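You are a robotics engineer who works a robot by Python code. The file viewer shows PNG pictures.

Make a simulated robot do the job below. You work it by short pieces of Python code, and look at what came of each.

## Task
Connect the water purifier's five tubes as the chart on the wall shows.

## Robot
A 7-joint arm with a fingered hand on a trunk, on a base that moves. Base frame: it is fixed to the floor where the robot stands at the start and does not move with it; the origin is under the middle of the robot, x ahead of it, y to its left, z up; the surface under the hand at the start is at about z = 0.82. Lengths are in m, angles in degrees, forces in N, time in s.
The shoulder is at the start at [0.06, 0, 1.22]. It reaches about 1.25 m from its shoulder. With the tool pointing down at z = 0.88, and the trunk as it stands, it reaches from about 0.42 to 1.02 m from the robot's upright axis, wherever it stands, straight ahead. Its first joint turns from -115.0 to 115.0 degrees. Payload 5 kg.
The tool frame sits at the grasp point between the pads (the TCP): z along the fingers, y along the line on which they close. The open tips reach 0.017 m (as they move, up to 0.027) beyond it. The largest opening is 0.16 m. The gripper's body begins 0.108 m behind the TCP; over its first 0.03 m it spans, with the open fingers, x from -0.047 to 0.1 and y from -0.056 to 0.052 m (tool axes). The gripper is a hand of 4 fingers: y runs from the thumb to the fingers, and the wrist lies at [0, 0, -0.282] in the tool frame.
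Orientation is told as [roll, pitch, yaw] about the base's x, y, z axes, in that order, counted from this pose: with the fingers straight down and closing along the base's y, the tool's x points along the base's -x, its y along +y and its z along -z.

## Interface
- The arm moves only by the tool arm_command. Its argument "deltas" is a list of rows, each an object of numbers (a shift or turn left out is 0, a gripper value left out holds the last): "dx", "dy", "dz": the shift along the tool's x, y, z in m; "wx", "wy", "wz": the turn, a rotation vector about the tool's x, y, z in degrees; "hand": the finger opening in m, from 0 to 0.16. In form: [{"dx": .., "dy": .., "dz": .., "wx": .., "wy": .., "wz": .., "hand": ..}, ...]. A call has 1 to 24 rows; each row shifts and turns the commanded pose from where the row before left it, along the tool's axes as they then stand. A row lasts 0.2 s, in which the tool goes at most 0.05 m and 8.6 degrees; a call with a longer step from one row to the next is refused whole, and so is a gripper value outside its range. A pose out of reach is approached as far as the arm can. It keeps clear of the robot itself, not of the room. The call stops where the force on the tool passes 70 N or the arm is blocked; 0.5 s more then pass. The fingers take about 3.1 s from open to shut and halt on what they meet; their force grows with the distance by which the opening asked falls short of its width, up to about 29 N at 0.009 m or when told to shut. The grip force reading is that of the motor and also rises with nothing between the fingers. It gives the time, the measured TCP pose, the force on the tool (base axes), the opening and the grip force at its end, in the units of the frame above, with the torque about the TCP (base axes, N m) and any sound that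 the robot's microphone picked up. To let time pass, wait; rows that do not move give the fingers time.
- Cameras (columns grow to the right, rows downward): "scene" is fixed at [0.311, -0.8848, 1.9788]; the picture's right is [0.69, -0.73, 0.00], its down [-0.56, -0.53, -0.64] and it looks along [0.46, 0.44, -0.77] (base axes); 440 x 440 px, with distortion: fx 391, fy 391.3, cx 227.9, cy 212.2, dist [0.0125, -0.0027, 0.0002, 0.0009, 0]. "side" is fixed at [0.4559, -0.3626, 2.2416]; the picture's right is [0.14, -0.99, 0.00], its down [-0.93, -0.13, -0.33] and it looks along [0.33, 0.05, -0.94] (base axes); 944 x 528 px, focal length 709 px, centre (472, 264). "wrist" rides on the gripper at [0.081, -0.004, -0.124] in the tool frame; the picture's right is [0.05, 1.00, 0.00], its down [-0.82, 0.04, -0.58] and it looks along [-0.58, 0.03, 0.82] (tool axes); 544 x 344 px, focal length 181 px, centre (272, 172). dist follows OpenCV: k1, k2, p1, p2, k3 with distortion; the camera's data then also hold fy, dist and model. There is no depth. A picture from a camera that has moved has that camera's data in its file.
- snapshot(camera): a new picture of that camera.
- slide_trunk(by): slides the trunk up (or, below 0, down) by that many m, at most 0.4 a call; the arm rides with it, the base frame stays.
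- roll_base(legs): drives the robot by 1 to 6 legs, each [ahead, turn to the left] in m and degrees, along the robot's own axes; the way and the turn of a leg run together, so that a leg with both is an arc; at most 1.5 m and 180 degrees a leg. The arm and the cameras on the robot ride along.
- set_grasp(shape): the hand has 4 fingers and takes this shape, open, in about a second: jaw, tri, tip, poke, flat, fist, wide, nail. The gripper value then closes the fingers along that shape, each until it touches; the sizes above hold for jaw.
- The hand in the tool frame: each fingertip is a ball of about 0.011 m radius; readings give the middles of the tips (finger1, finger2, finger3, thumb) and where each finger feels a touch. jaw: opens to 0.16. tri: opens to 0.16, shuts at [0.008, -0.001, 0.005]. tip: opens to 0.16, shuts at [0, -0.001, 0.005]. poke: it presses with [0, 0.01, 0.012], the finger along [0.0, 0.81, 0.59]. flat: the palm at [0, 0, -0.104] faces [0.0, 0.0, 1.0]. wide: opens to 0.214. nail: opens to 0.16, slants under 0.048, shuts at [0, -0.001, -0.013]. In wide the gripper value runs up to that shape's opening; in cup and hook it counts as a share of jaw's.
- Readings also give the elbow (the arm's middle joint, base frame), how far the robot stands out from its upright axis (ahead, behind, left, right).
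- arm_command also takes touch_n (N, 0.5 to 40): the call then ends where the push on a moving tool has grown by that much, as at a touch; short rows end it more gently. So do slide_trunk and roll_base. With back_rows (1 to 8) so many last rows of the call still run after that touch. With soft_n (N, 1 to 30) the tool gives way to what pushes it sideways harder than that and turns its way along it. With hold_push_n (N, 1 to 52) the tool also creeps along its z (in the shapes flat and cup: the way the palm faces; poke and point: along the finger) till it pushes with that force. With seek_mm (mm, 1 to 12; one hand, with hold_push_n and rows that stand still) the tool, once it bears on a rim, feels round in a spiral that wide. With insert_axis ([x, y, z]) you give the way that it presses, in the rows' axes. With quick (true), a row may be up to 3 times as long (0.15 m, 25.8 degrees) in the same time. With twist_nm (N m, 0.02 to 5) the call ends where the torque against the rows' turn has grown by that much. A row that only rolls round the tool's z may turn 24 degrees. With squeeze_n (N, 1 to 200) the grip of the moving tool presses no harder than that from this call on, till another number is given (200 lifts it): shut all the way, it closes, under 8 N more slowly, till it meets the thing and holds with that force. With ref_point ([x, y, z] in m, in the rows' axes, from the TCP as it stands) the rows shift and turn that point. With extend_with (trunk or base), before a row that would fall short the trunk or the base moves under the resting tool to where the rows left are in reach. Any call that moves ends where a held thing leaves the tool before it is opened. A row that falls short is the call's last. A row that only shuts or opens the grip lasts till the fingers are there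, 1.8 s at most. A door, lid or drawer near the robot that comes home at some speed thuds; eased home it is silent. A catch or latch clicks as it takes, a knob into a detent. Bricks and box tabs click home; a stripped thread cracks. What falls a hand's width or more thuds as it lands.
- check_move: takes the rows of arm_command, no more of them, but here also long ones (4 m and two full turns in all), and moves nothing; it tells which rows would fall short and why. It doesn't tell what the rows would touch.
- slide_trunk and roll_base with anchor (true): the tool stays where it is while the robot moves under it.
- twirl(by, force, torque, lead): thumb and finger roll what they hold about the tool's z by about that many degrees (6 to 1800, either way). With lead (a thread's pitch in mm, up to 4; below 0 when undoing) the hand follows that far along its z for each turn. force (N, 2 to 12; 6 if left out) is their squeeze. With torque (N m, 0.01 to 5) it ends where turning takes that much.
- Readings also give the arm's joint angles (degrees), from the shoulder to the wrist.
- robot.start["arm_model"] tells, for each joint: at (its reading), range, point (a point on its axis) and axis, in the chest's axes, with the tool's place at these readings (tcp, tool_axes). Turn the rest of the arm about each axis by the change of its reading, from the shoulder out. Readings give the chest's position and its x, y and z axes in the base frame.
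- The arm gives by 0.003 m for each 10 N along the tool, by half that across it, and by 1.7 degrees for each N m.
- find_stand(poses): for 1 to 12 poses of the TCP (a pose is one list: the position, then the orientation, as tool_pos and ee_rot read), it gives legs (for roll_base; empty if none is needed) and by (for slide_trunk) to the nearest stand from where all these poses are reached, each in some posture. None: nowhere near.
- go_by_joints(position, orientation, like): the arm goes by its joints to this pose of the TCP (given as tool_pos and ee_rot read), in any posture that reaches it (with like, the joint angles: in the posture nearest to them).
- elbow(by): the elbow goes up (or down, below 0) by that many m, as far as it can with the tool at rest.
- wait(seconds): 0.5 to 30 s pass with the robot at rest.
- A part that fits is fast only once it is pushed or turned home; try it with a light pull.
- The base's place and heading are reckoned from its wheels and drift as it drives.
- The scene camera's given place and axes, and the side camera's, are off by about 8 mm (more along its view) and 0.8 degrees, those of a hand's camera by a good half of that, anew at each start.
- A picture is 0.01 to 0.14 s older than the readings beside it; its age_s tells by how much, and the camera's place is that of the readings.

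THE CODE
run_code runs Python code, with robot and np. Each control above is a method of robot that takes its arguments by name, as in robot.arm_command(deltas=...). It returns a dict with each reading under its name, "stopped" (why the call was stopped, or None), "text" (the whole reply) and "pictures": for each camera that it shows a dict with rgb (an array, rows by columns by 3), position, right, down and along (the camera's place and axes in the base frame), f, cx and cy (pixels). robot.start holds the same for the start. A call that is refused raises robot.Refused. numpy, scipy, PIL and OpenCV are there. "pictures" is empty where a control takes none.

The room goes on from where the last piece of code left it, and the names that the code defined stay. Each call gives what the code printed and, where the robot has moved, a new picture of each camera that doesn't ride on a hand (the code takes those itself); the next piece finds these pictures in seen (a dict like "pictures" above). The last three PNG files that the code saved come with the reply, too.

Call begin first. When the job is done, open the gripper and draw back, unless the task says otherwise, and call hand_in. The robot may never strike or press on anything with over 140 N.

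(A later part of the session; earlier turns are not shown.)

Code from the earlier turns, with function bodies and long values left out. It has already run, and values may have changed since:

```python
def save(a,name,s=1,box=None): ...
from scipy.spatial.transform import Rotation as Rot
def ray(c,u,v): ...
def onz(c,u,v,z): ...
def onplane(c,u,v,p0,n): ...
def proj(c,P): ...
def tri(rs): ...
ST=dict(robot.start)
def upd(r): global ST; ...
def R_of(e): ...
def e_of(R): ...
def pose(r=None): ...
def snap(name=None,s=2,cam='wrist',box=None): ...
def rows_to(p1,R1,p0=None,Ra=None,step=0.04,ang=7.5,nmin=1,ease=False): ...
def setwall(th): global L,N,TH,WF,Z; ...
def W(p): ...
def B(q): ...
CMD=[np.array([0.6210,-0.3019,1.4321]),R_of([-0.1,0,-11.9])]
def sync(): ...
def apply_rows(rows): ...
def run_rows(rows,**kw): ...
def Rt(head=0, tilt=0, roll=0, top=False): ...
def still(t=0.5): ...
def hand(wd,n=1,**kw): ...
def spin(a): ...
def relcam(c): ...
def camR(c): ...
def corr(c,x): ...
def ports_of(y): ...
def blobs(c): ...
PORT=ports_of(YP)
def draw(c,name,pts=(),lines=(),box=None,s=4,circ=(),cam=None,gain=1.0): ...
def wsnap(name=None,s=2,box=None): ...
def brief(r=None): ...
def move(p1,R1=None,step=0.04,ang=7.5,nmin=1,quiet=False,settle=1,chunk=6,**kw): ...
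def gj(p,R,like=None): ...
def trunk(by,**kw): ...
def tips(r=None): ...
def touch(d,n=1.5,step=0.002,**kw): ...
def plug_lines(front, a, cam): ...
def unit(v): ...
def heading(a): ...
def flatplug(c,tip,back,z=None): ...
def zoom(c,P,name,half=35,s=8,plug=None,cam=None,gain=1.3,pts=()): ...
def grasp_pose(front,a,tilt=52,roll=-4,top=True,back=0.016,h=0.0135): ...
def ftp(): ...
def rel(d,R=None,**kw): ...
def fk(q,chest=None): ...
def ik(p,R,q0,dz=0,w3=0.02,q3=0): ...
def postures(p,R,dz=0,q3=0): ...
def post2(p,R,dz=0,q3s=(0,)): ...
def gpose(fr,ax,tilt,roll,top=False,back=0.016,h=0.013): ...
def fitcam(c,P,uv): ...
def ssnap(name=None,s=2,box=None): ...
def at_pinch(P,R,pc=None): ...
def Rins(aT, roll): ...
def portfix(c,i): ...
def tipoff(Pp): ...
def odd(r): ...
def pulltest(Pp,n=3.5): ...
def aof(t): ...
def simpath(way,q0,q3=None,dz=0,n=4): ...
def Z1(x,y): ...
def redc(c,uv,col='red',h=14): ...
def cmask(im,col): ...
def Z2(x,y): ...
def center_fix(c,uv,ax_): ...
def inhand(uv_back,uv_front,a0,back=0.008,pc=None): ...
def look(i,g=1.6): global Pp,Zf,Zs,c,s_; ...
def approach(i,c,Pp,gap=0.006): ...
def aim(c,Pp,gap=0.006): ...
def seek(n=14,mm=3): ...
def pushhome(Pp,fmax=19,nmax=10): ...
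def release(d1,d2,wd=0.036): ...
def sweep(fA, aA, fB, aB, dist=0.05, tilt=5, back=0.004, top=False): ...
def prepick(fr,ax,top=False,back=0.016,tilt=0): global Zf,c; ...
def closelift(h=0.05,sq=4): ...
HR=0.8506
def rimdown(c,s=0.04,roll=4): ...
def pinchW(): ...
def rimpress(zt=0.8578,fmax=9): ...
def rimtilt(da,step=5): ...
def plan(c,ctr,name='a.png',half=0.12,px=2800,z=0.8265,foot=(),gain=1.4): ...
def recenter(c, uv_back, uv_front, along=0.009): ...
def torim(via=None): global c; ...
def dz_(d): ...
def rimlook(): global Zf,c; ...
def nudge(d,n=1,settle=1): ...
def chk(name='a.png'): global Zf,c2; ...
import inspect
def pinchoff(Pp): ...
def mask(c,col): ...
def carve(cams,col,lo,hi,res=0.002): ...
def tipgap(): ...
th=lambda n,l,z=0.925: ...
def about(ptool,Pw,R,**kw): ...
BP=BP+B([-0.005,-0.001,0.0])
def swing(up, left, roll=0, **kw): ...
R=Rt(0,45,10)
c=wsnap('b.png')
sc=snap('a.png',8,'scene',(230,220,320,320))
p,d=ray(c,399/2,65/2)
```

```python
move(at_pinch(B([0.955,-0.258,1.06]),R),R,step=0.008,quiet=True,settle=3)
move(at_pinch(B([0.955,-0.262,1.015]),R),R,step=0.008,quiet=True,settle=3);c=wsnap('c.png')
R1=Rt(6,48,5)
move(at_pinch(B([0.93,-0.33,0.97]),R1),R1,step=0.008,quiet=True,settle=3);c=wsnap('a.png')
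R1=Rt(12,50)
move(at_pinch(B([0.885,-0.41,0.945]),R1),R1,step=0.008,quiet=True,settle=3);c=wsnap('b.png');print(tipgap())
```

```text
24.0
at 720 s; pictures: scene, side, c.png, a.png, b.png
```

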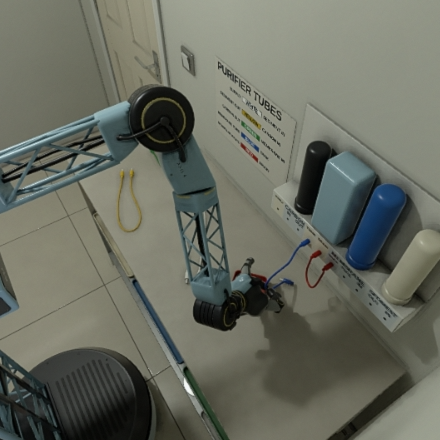

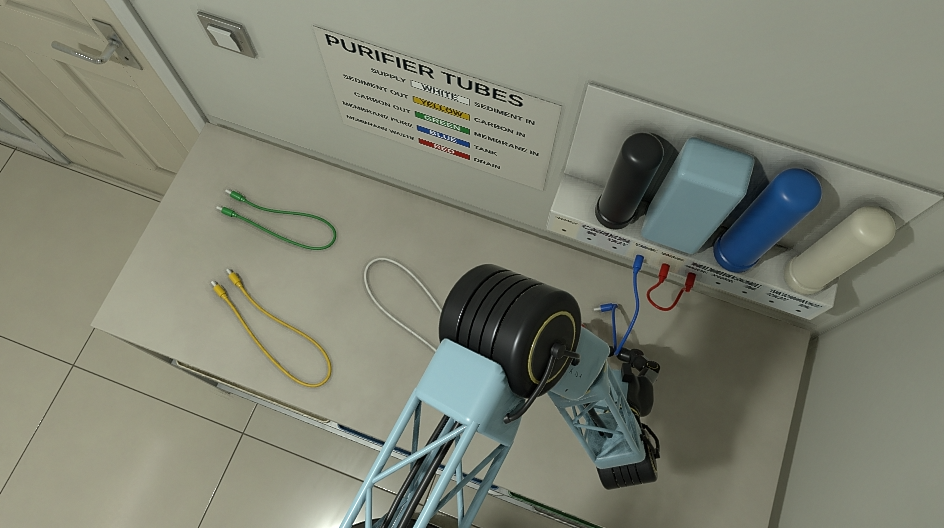

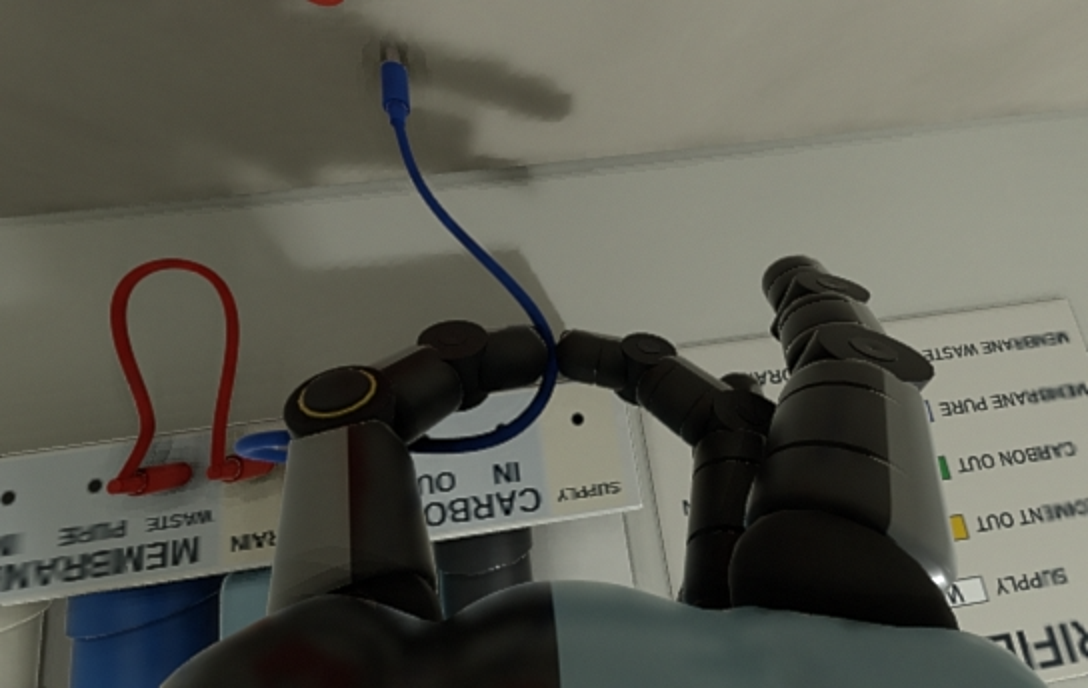

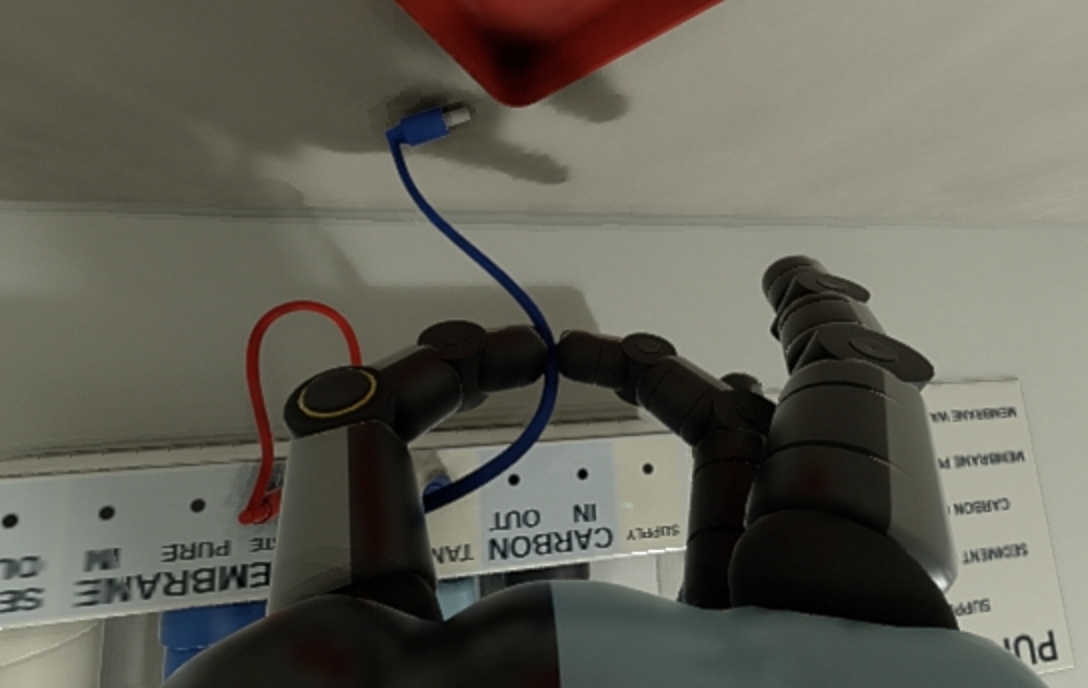

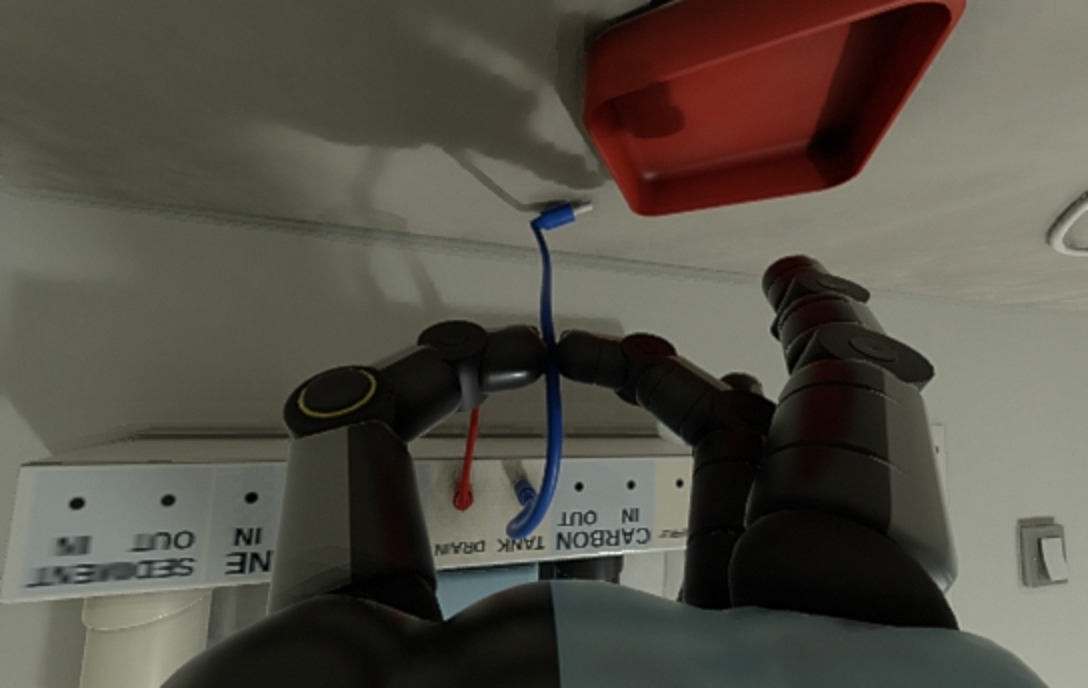

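```python
move(at_pinch(BP+B([0.002,0,-0.002]),R1),R1,step=0.006,quiet=True,settle=2)
hand(0.012,2);hand(0.046,1)
move(CMD[0]+B([-0.06,-0.012,0.02]),step=0.012,quiet=True,settle=4)
c=wsnap('b.png');s_=ssnap('c.png',s=6,box=(520,240,700,410))
```

```text
at 726 s; pictures: scene, side, b.png, c.png
```

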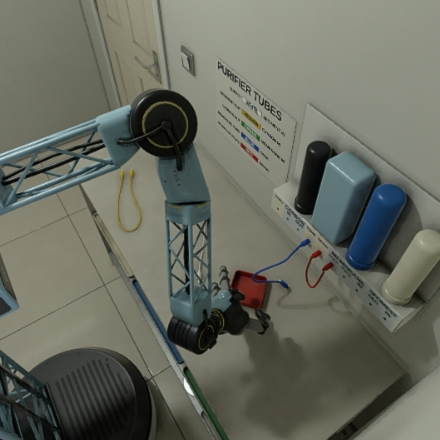

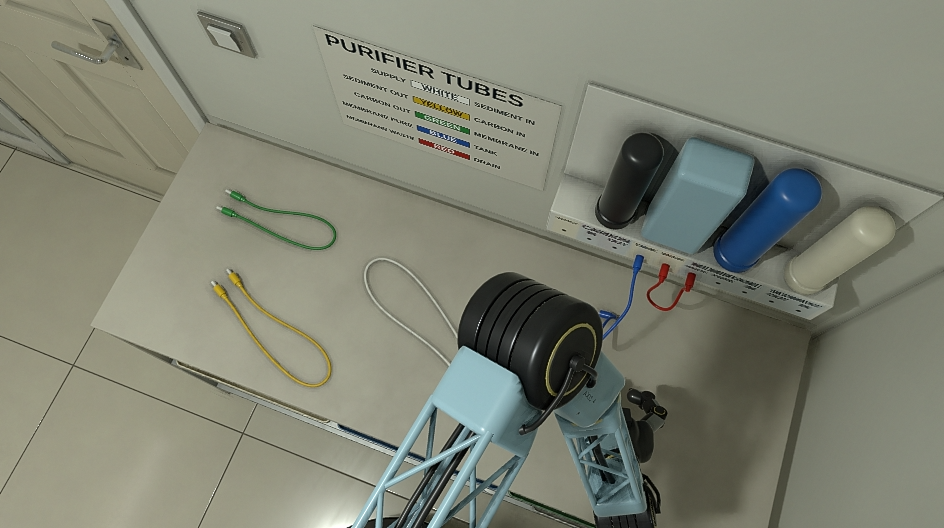

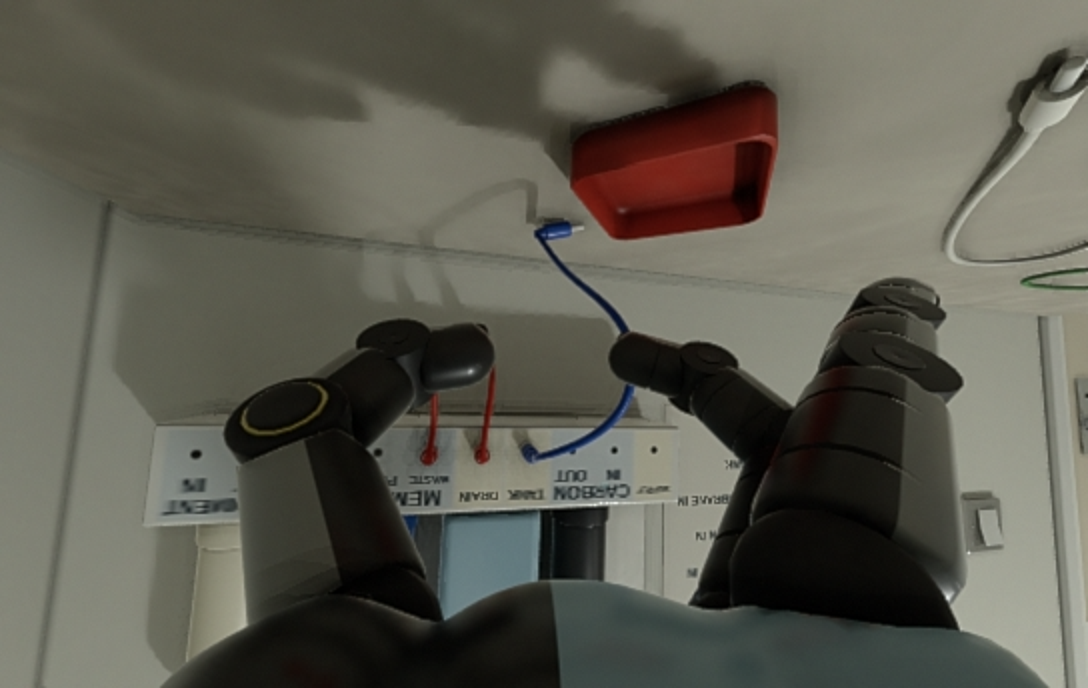

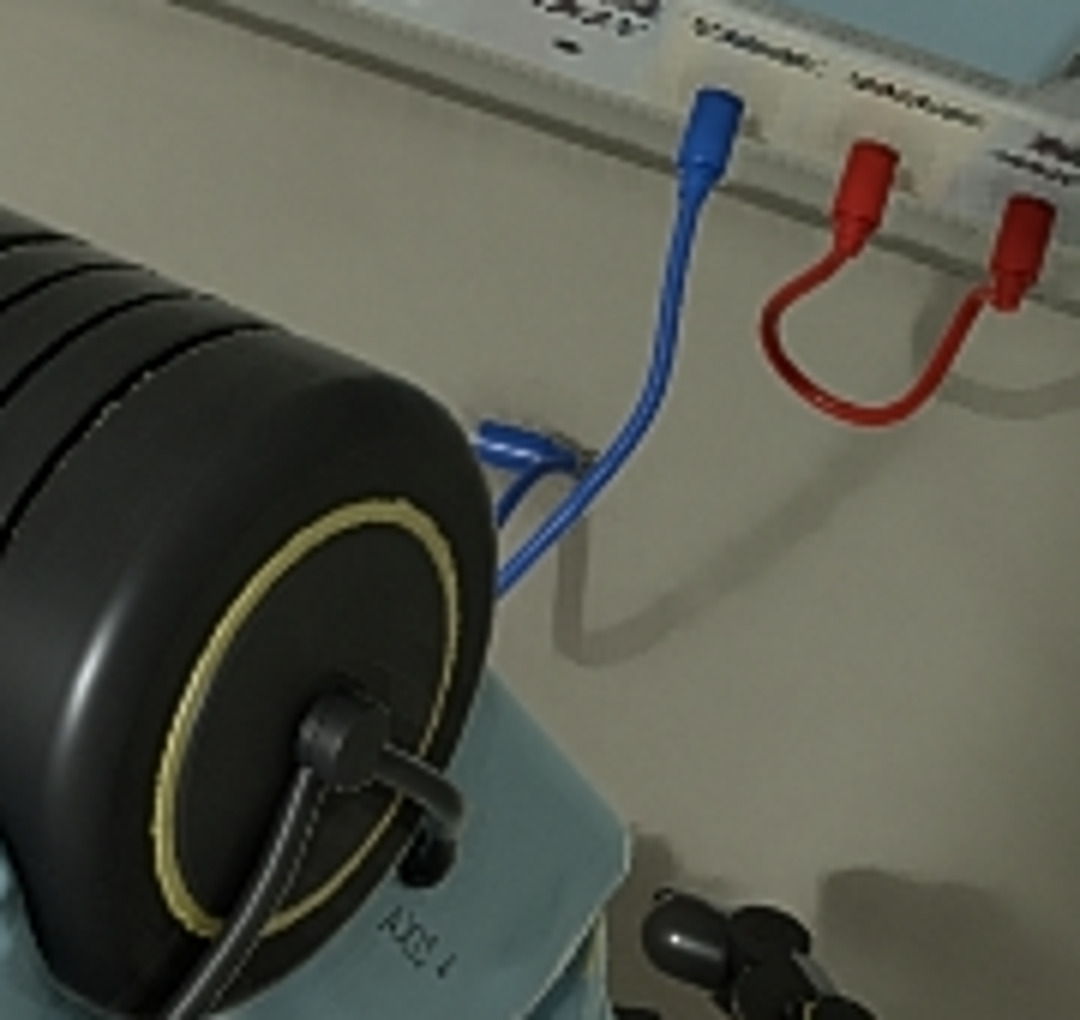

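```python
cA=c
R=Rt(0,45)
move(at_pinch(B([0.80,-0.33,0.965]),R),R,quiet=True,settle=3);cB=wsnap('a.png')
Q=carve([cA,cB],'blue',(0.83,-0.42,0.86),(0.98,-0.28,1.04),0.002)
for z in np.arange(0.87,1.04,0.015):
    q=Q[abs(Q[:,2]-z)<0.002]
    if len(q): print('%.3f'%z,len(q),q.mean(0)[:2].round(4),q.std(0)[:2].round(4))
```

```text
0.870 2 [ 0.959 -0.386] [0.001 0.   ]
0.915 19 [ 0.9001 -0.3695] [0.003  0.0013]
0.930 13 [ 0.8823 -0.3654] [0.003  0.0014]
0.975 41 [ 0.867  -0.3641] [0.0048 0.0016]
0.990 25 [ 0.8756 -0.3684] [0.0049 0.002 ]
1.005 58 [ 0.8909 -0.3767] [0.0052 0.0021]
1.020 73 [ 0.916  -0.3876] [0.0066 0.0022]
1.035 244 [ 0.97   -0.3898] [0.0067 0.0087]
at 728 s; pictures: scene, side, a.png
```

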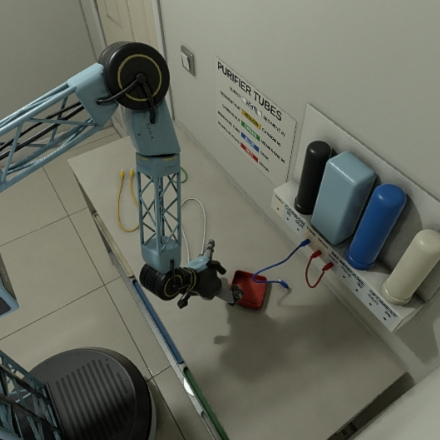

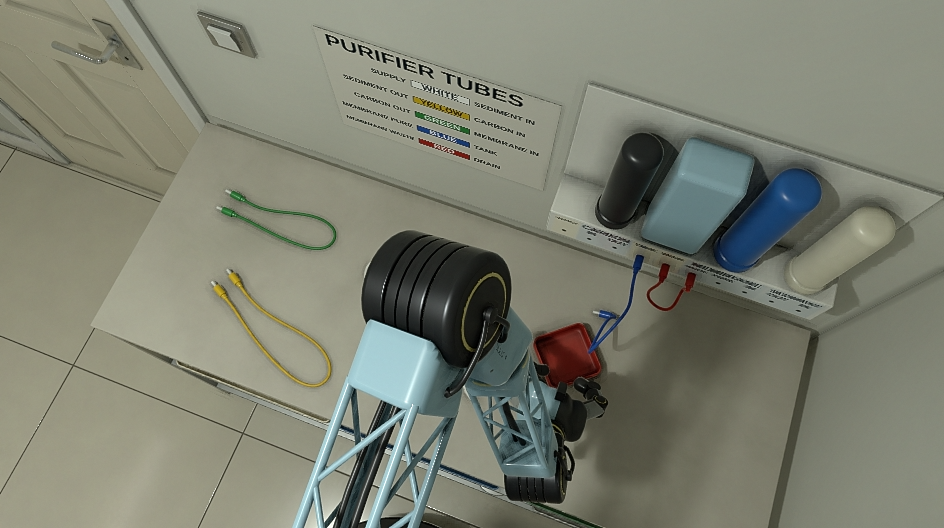

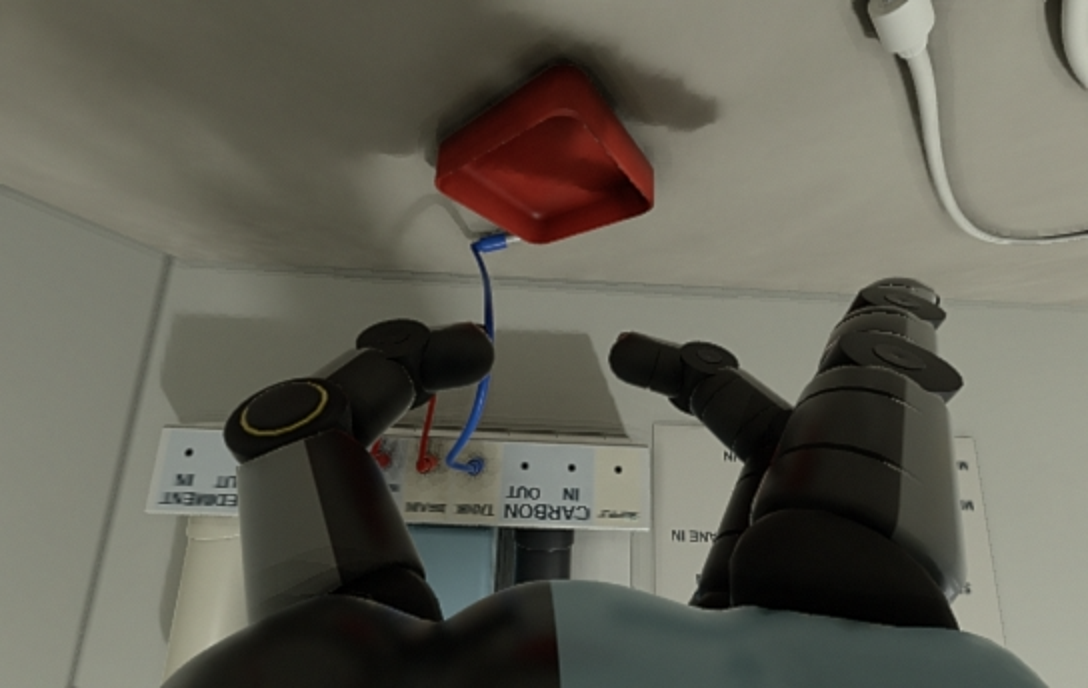

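```python
hand(0.04,0)
move(B([0.78,-0.25,1.0]),Rt(40,20),quiet=True,settle=0)
move(B([0.84,-0.20,0.97]),Rt(100,0),quiet=True,settle=0)
R=Rt(112,-8,0)
move(at_pinch(B([0.965,-0.27,0.873]),R),R,settle=3);print(tips().round(3))
c=wsnap('a.png')
move(at_pinch(B([0.975,-0.335,0.873]),R),R,step=0.008,settle=3);print(tips().round(3))
c=wsnap('b.png');PF=plan(c,(0.97,-0.37),name='c.png',half=0.08,px=4000,gain=2.0)
```

```text
t 735.6 W [ 0.9648 -0.2731  0.8619] F [0.  0.4 0.6] T [-0.01  0.02  0.01] w 0.0394 ff 0.0 q [-20.6, 83.7, -40.3, 79.7, -115.3, -35.9, -65.9] elb [ 0.7  -0.02  1.46] stop None
   err [ 0.0011 -0.0006  0.0018] 0.19
[[ 0.861 -0.346  0.881]
 [ 0.936 -0.283  0.874]
 [ 0.837 -0.291  0.872]
 [ 0.995 -0.259  0.876]]
t 738.0 W [ 0.9743 -0.3373  0.861 ] F [ 0.3 -0.  -1.1] T [ 0.02 -0.02 -0.02] w 0.0394 ff 0.1 q [-15.0, 85.1, -41.3, 75.8, -115.9, -37.6, -68.7] elb [ 0.71 -0.07  1.45] stop None
   err [0.0007 0.0002 0.0009] 0.20
[[ 0.87  -0.41   0.88 ]
 [ 0.946 -0.347  0.873]
 [ 0.847 -0.355  0.871]
 [ 1.005 -0.324  0.875]]
at 738 s; pictures: scene, side, a.png, b.png, c.png
```

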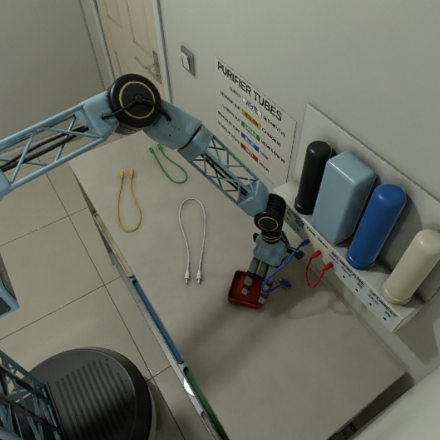

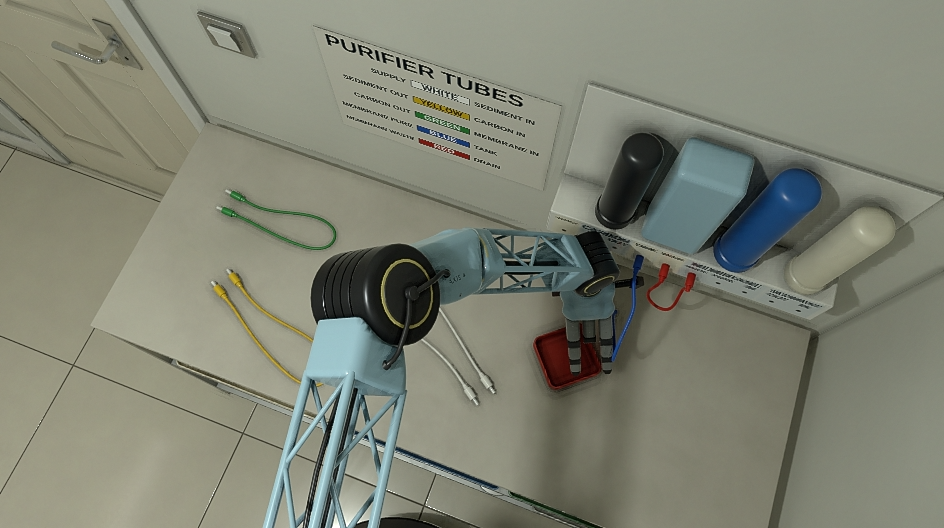

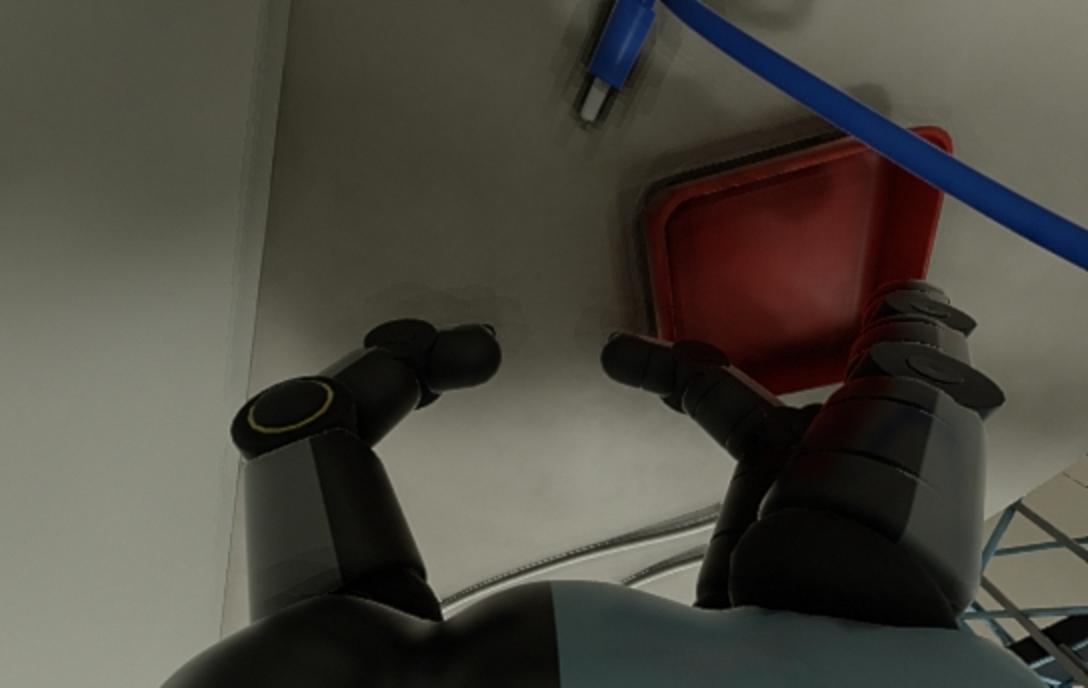

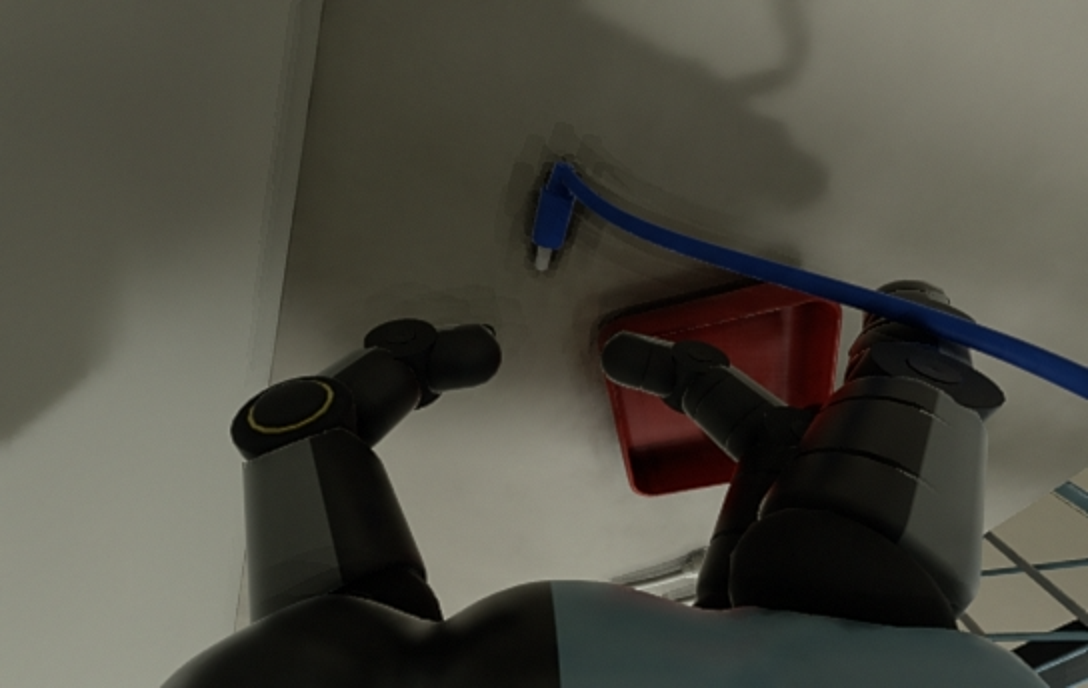

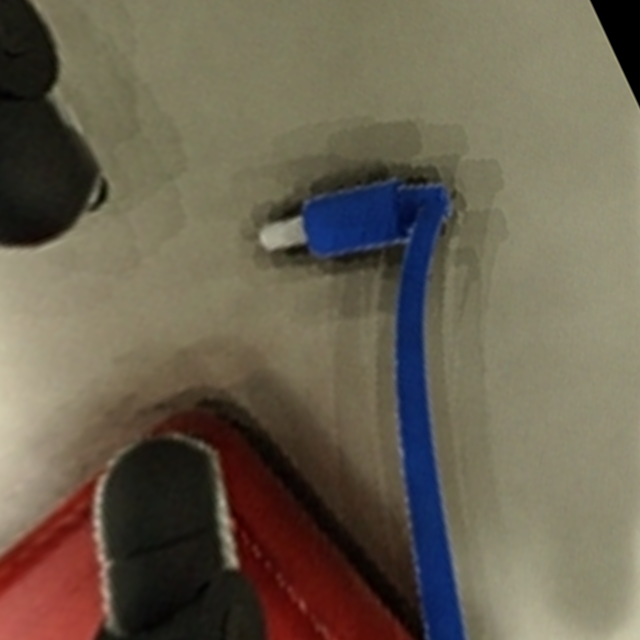

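```python
s_=ssnap()
print('tray',[W(onz(s_,*p,HR)).round(3) for p in ((533,338),(552,391))])
print('right corner',W(onz(c,840/2,305/2,HR)).round(3),'far',W(onz(c,600/2,328/2,HR)).round(3),'left',W(onz(c,638/2,494/2,HR)).round(3))
R=Rt(120,-11,2)
r=move(at_pinch(B([0.984,-0.378,0.868]),R),R,step=0.005,ang=2,settle=3,touch_n=4);print(tips().round(3))
c=wsnap('b.png');PF=plan(c,(0.98,-0.38),name='c.png',half=0.08,px=4000,gain=2.0)
```

```text
tray [array([ 0.881, -0.257,  0.851]), array([ 0.794, -0.326,  0.851])]
right corner [ 0.867 -0.403  0.851] far [ 0.957 -0.349  0.851] left [ 0.884 -0.264  0.851]
t 740.8 W [ 0.9841 -0.3827  0.8564] F [-0.5 -0.  -0.3] T [-0.03 -0.01  0.  ] w 0.0394 ff 0.1 q [-12.6, 86.7, -42.2, 73.2, -117.9, -35.5, -75.9] elb [ 0.71 -0.09  1.44] stop None
   err [ 0.0012 -0.0013  0.0011] 0.46
[[ 0.891 -0.467  0.881]
 [ 0.957 -0.396  0.87 ]
 [ 0.86  -0.417  0.869]
 [ 1.012 -0.364  0.869]]
at 741 s; pictures: scene, side, b.png, c.png
```

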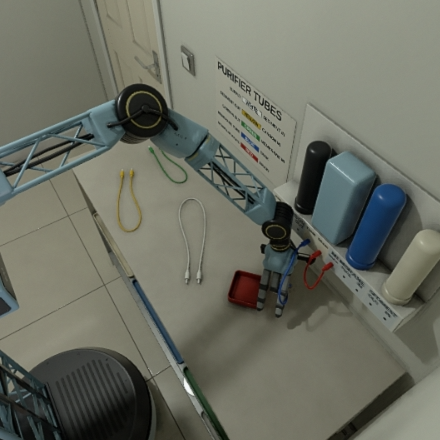

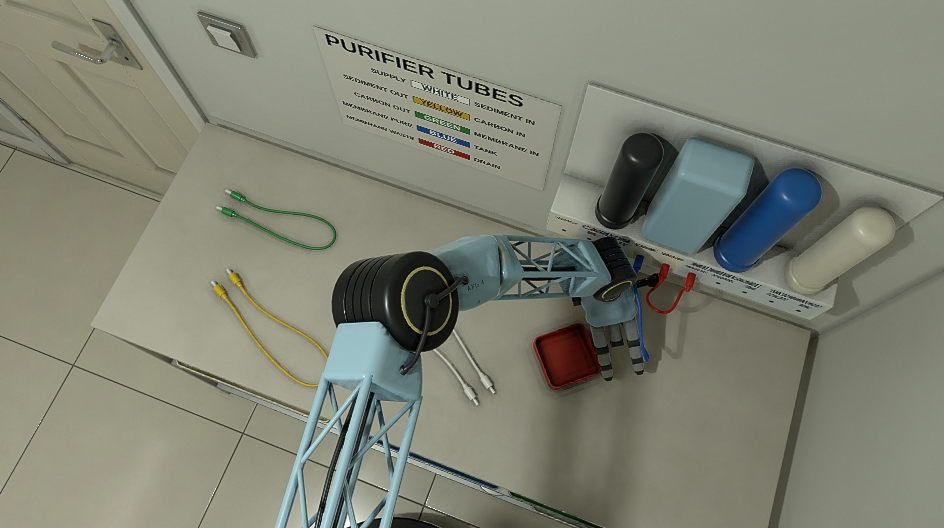

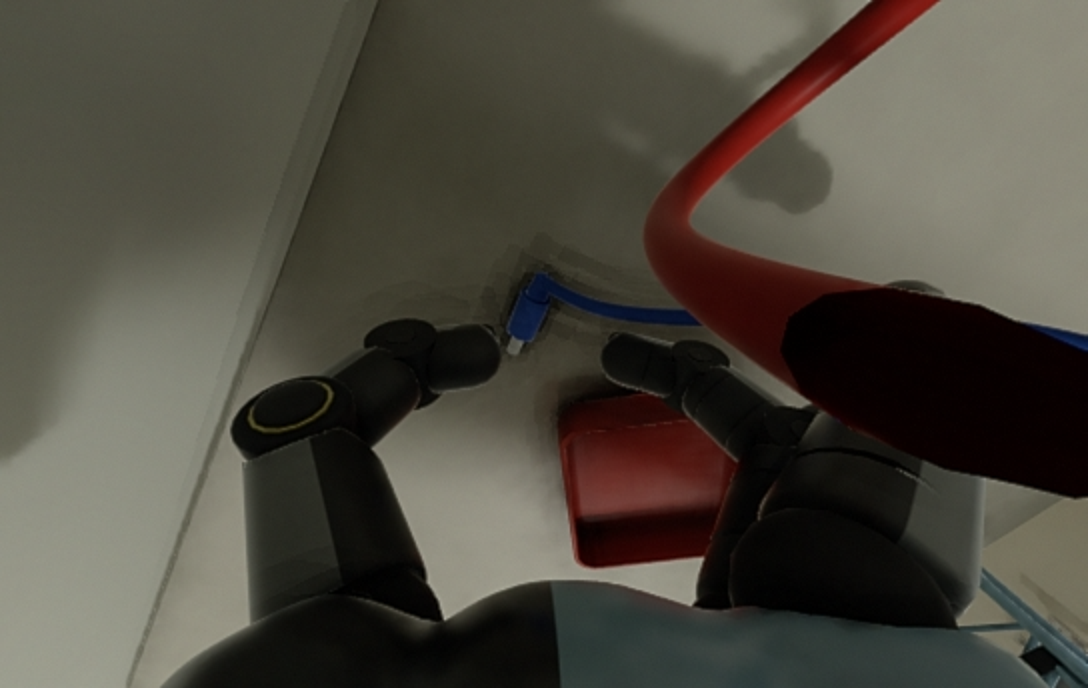

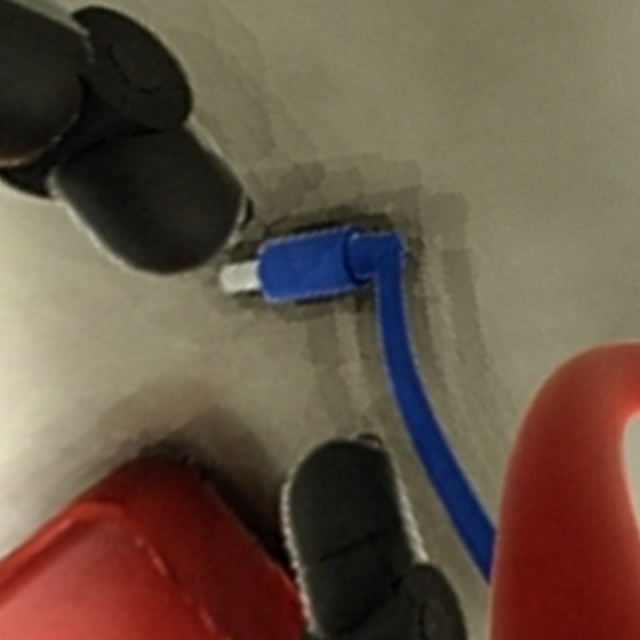

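```python
hand(0.046,0)
R=Rt(122,-11,2)
r=move(at_pinch(B([0.992,-0.381,0.866]),R),R,step=0.005,ang=2,settle=0,quiet=True,touch_n=4)
r=move(at_pinch(B([0.992,-0.381,0.838]),R),R,step=0.01,settle=0,quiet=True);brief()
r=touch(-Z*0.008,1.8,step=0.001);print(r['stopped'],tips().round(4),r.get('touch'))
c=wsnap('b.png');PF=plan(c,(0.98,-0.38),name='c.png',half=0.08,px=4000,gain=2.0)
```

```text
t 743.7 W [ 0.9911 -0.3842  0.8257] F [0.1 0.5 0.1] T [-0.02 -0.    0.01] w 0.047 ff 0.2 q [-11.3, 90.0, -41.9, 68.9, -117.9, -35.3, -76.0] elb [ 0.72 -0.1   1.41] stop None
stopped in row 8: the force on the tool changed by as much as was asked; the commanded pose now lies on the row's line, as far along as the tool got [[ 0.9021 -0.4712  0.8452]
 [ 0.9633 -0.3995  0.8334]
 [ 0.8701 -0.4216  0.833 ]
 [ 1.0229 -0.3621  0.8338]] [None, None, None, [-0.0077, -0.0271, -0.002]]
at 746 s; pictures: scene, side, b.png, c.png
```

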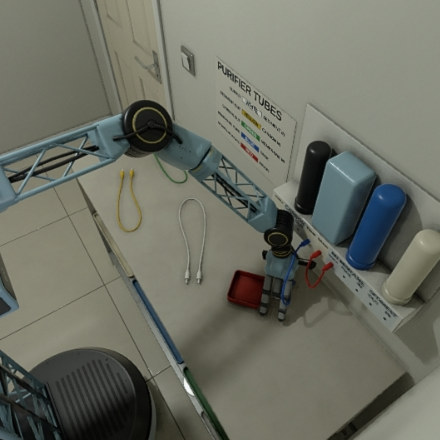

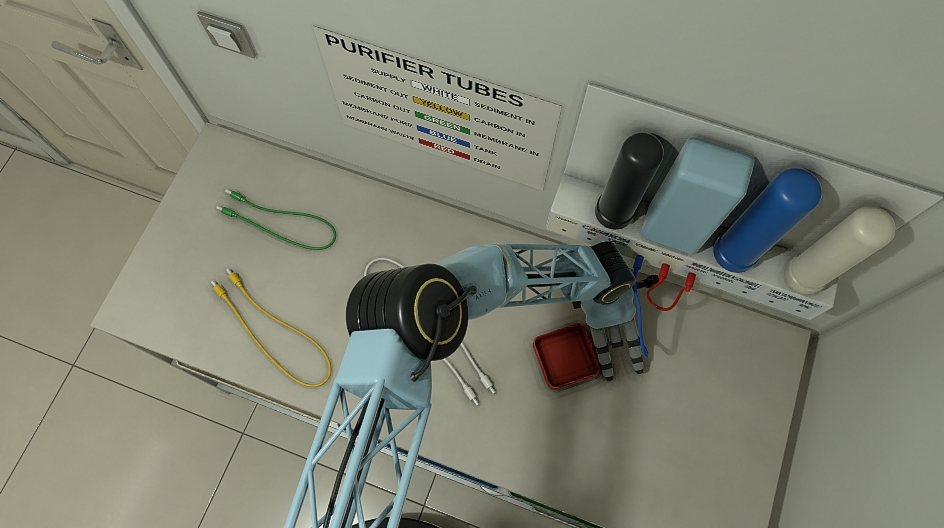

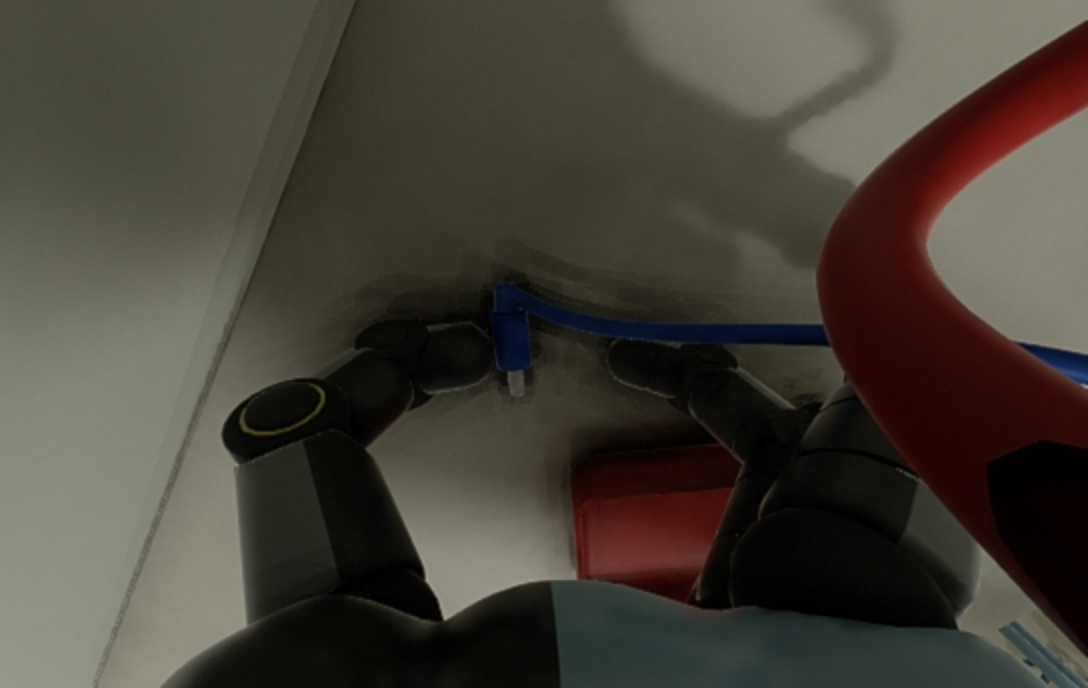

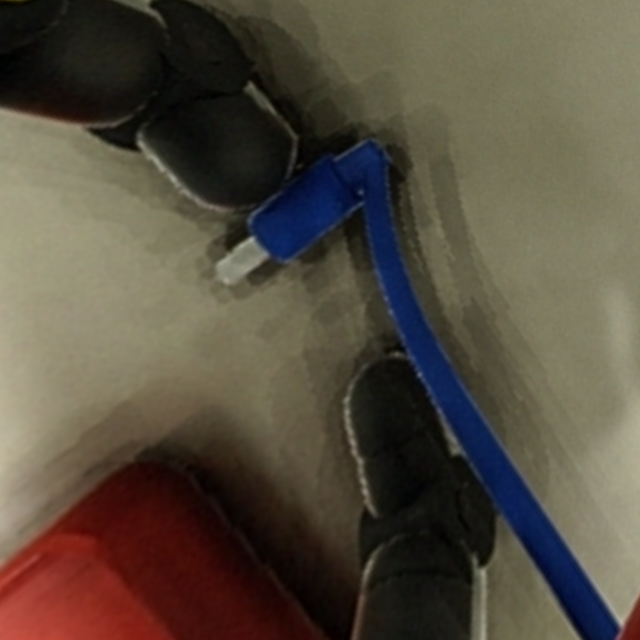

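```python
dz_(0.0008)
xh=unit(CMD[1][:,0]*[1,1,0]);yh=unit(CMD[1][:,1]*[1,1,0])
nudge(xh*0.006-yh*0.002,2,0)
v=CMD[1].T@(-yh*0.006);run_rows([dict(dx=v[0],dy=v[1],dz=v[2],hand=0.026),{},{}])
print(tips().round(4),ST.get('touch'),W(ST['wrist_force']))
c=wsnap('b.png');Zf=zoom(c,pinchW(),'a.png',half=35,s=9,gain=2.4,pts=[c['tp']+c['tR']@np.array([0,-0.0015,-0.008])])
```

```text
[[ 0.9099 -0.4735  0.8439]
 [ 0.9807 -0.396   0.8319]
 [ 0.8805 -0.4227  0.8313]
 [ 1.0242 -0.3684  0.833 ]] None [ 0.2974 -0.449  -0.1   ]
a.png origin (np.int64(240), np.int64(144)) scale 9
at 749 s; pictures: scene, side, b.png, a.png
```

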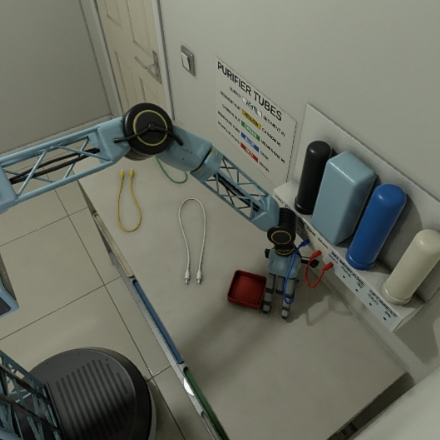

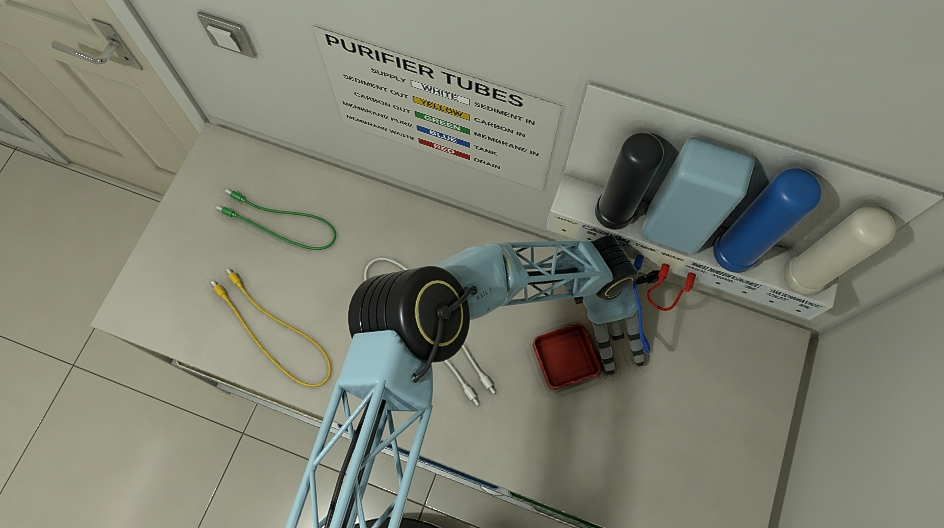

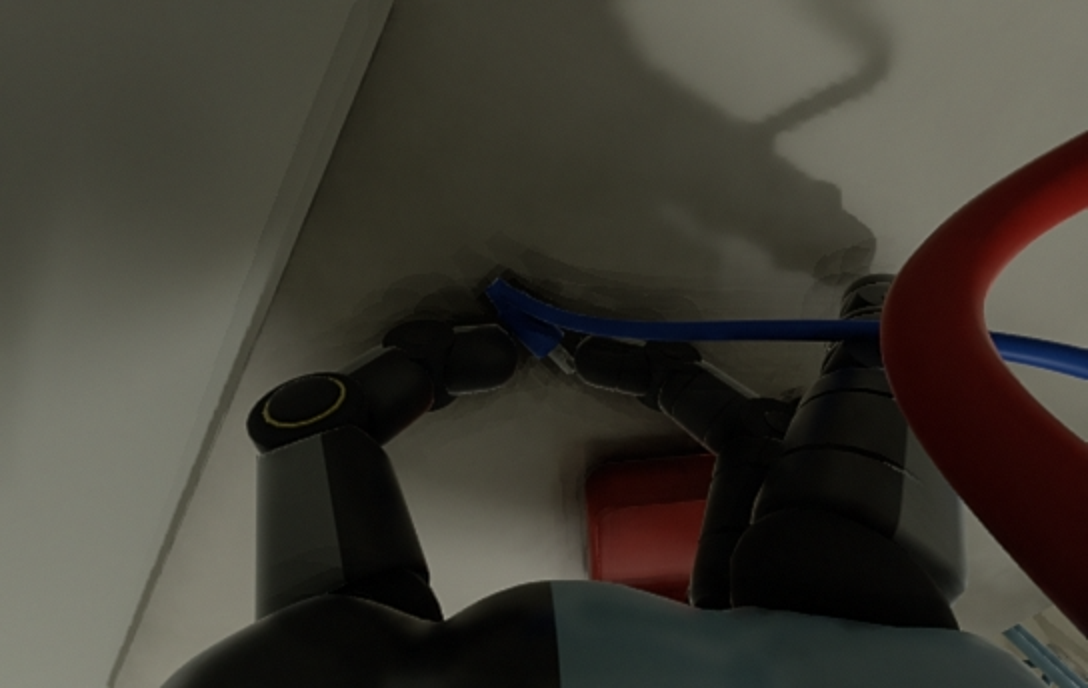

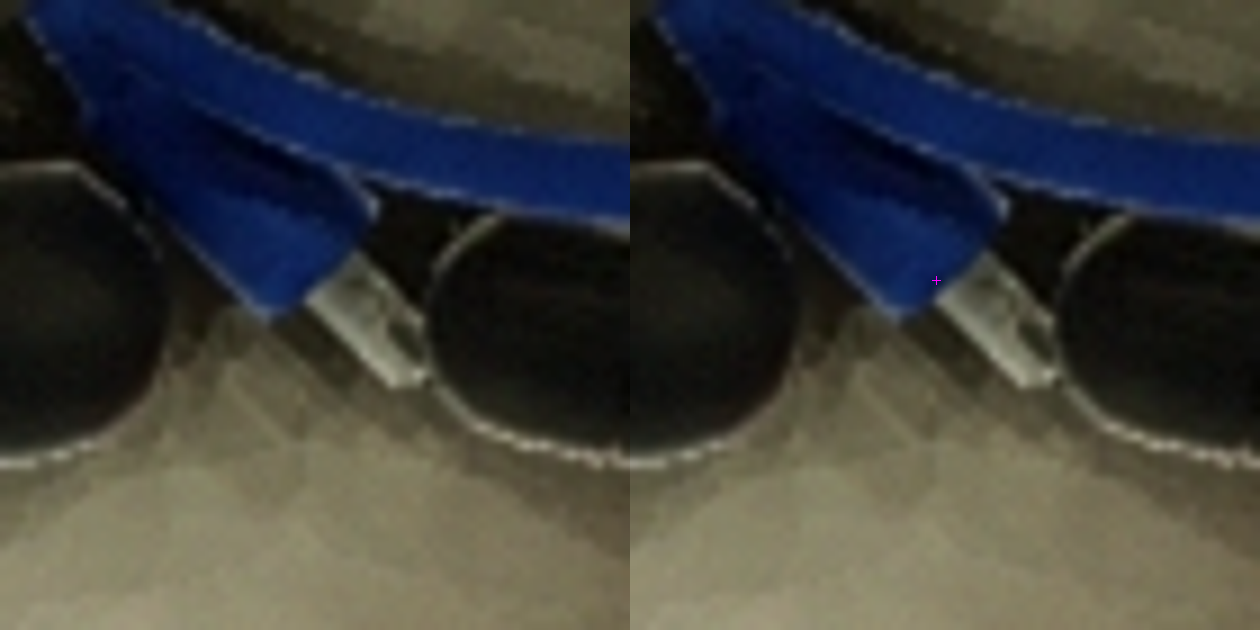

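```python
def yaw_about(pt,deg,n=4,dz=0):
    P=CMD[0]+CMD[1]@np.array(pt);Rn=Rot.from_rotvec(Z*np.radians(deg)).as_matrix()@CMD[1]
    return move(P-Rn@np.array(pt)+Z*dz,Rn,nmin=n,settle=2,quiet=True)
yaw_about([0.04,0.09,-0.06],-7,dz=0.001)
print(tips().round(4),ST.get('touch'),W(ST['wrist_force']))
c=wsnap('b.png');Zf=zoom(c,pinchW(),'a.png',half=40,s=7,gain=2.4,pts=[c['tp']+c['tR']@np.array([0,-0.0015,-0.008])])
```

```text
STOPPED: stopped in row 2: the held thing left the tool; the commanded pose is now the measured one
t 749.5 W [ 1.0027 -0.3859  0.8221] F [-0.3  0.   0.2] T [-0.03 -0.04  0.03] w 0.0246 ff 0.0 q [-11.1, 91.8, -43.5, 65.2, -119.1, -37.9, -72.9] elb [ 0.71 -0.1   1.39] stop stopped in row 2: the held thing left the tool; the commanded pose is now the measured one
   err [-0.0082  0.0068 -0.0007] 6.99
[[ 0.9118 -0.4728  0.8463]
 [ 0.9819 -0.3959  0.8345]
 [ 0.8829 -0.4227  0.8333]
 [ 1.0231 -0.3697  0.8343]] None [-0.3141  0.037   0.2   ]
a.png origin (np.int64(234), np.int64(139)) scale 7
at 750 s; pictures: scene, side, b.png, a.png
```

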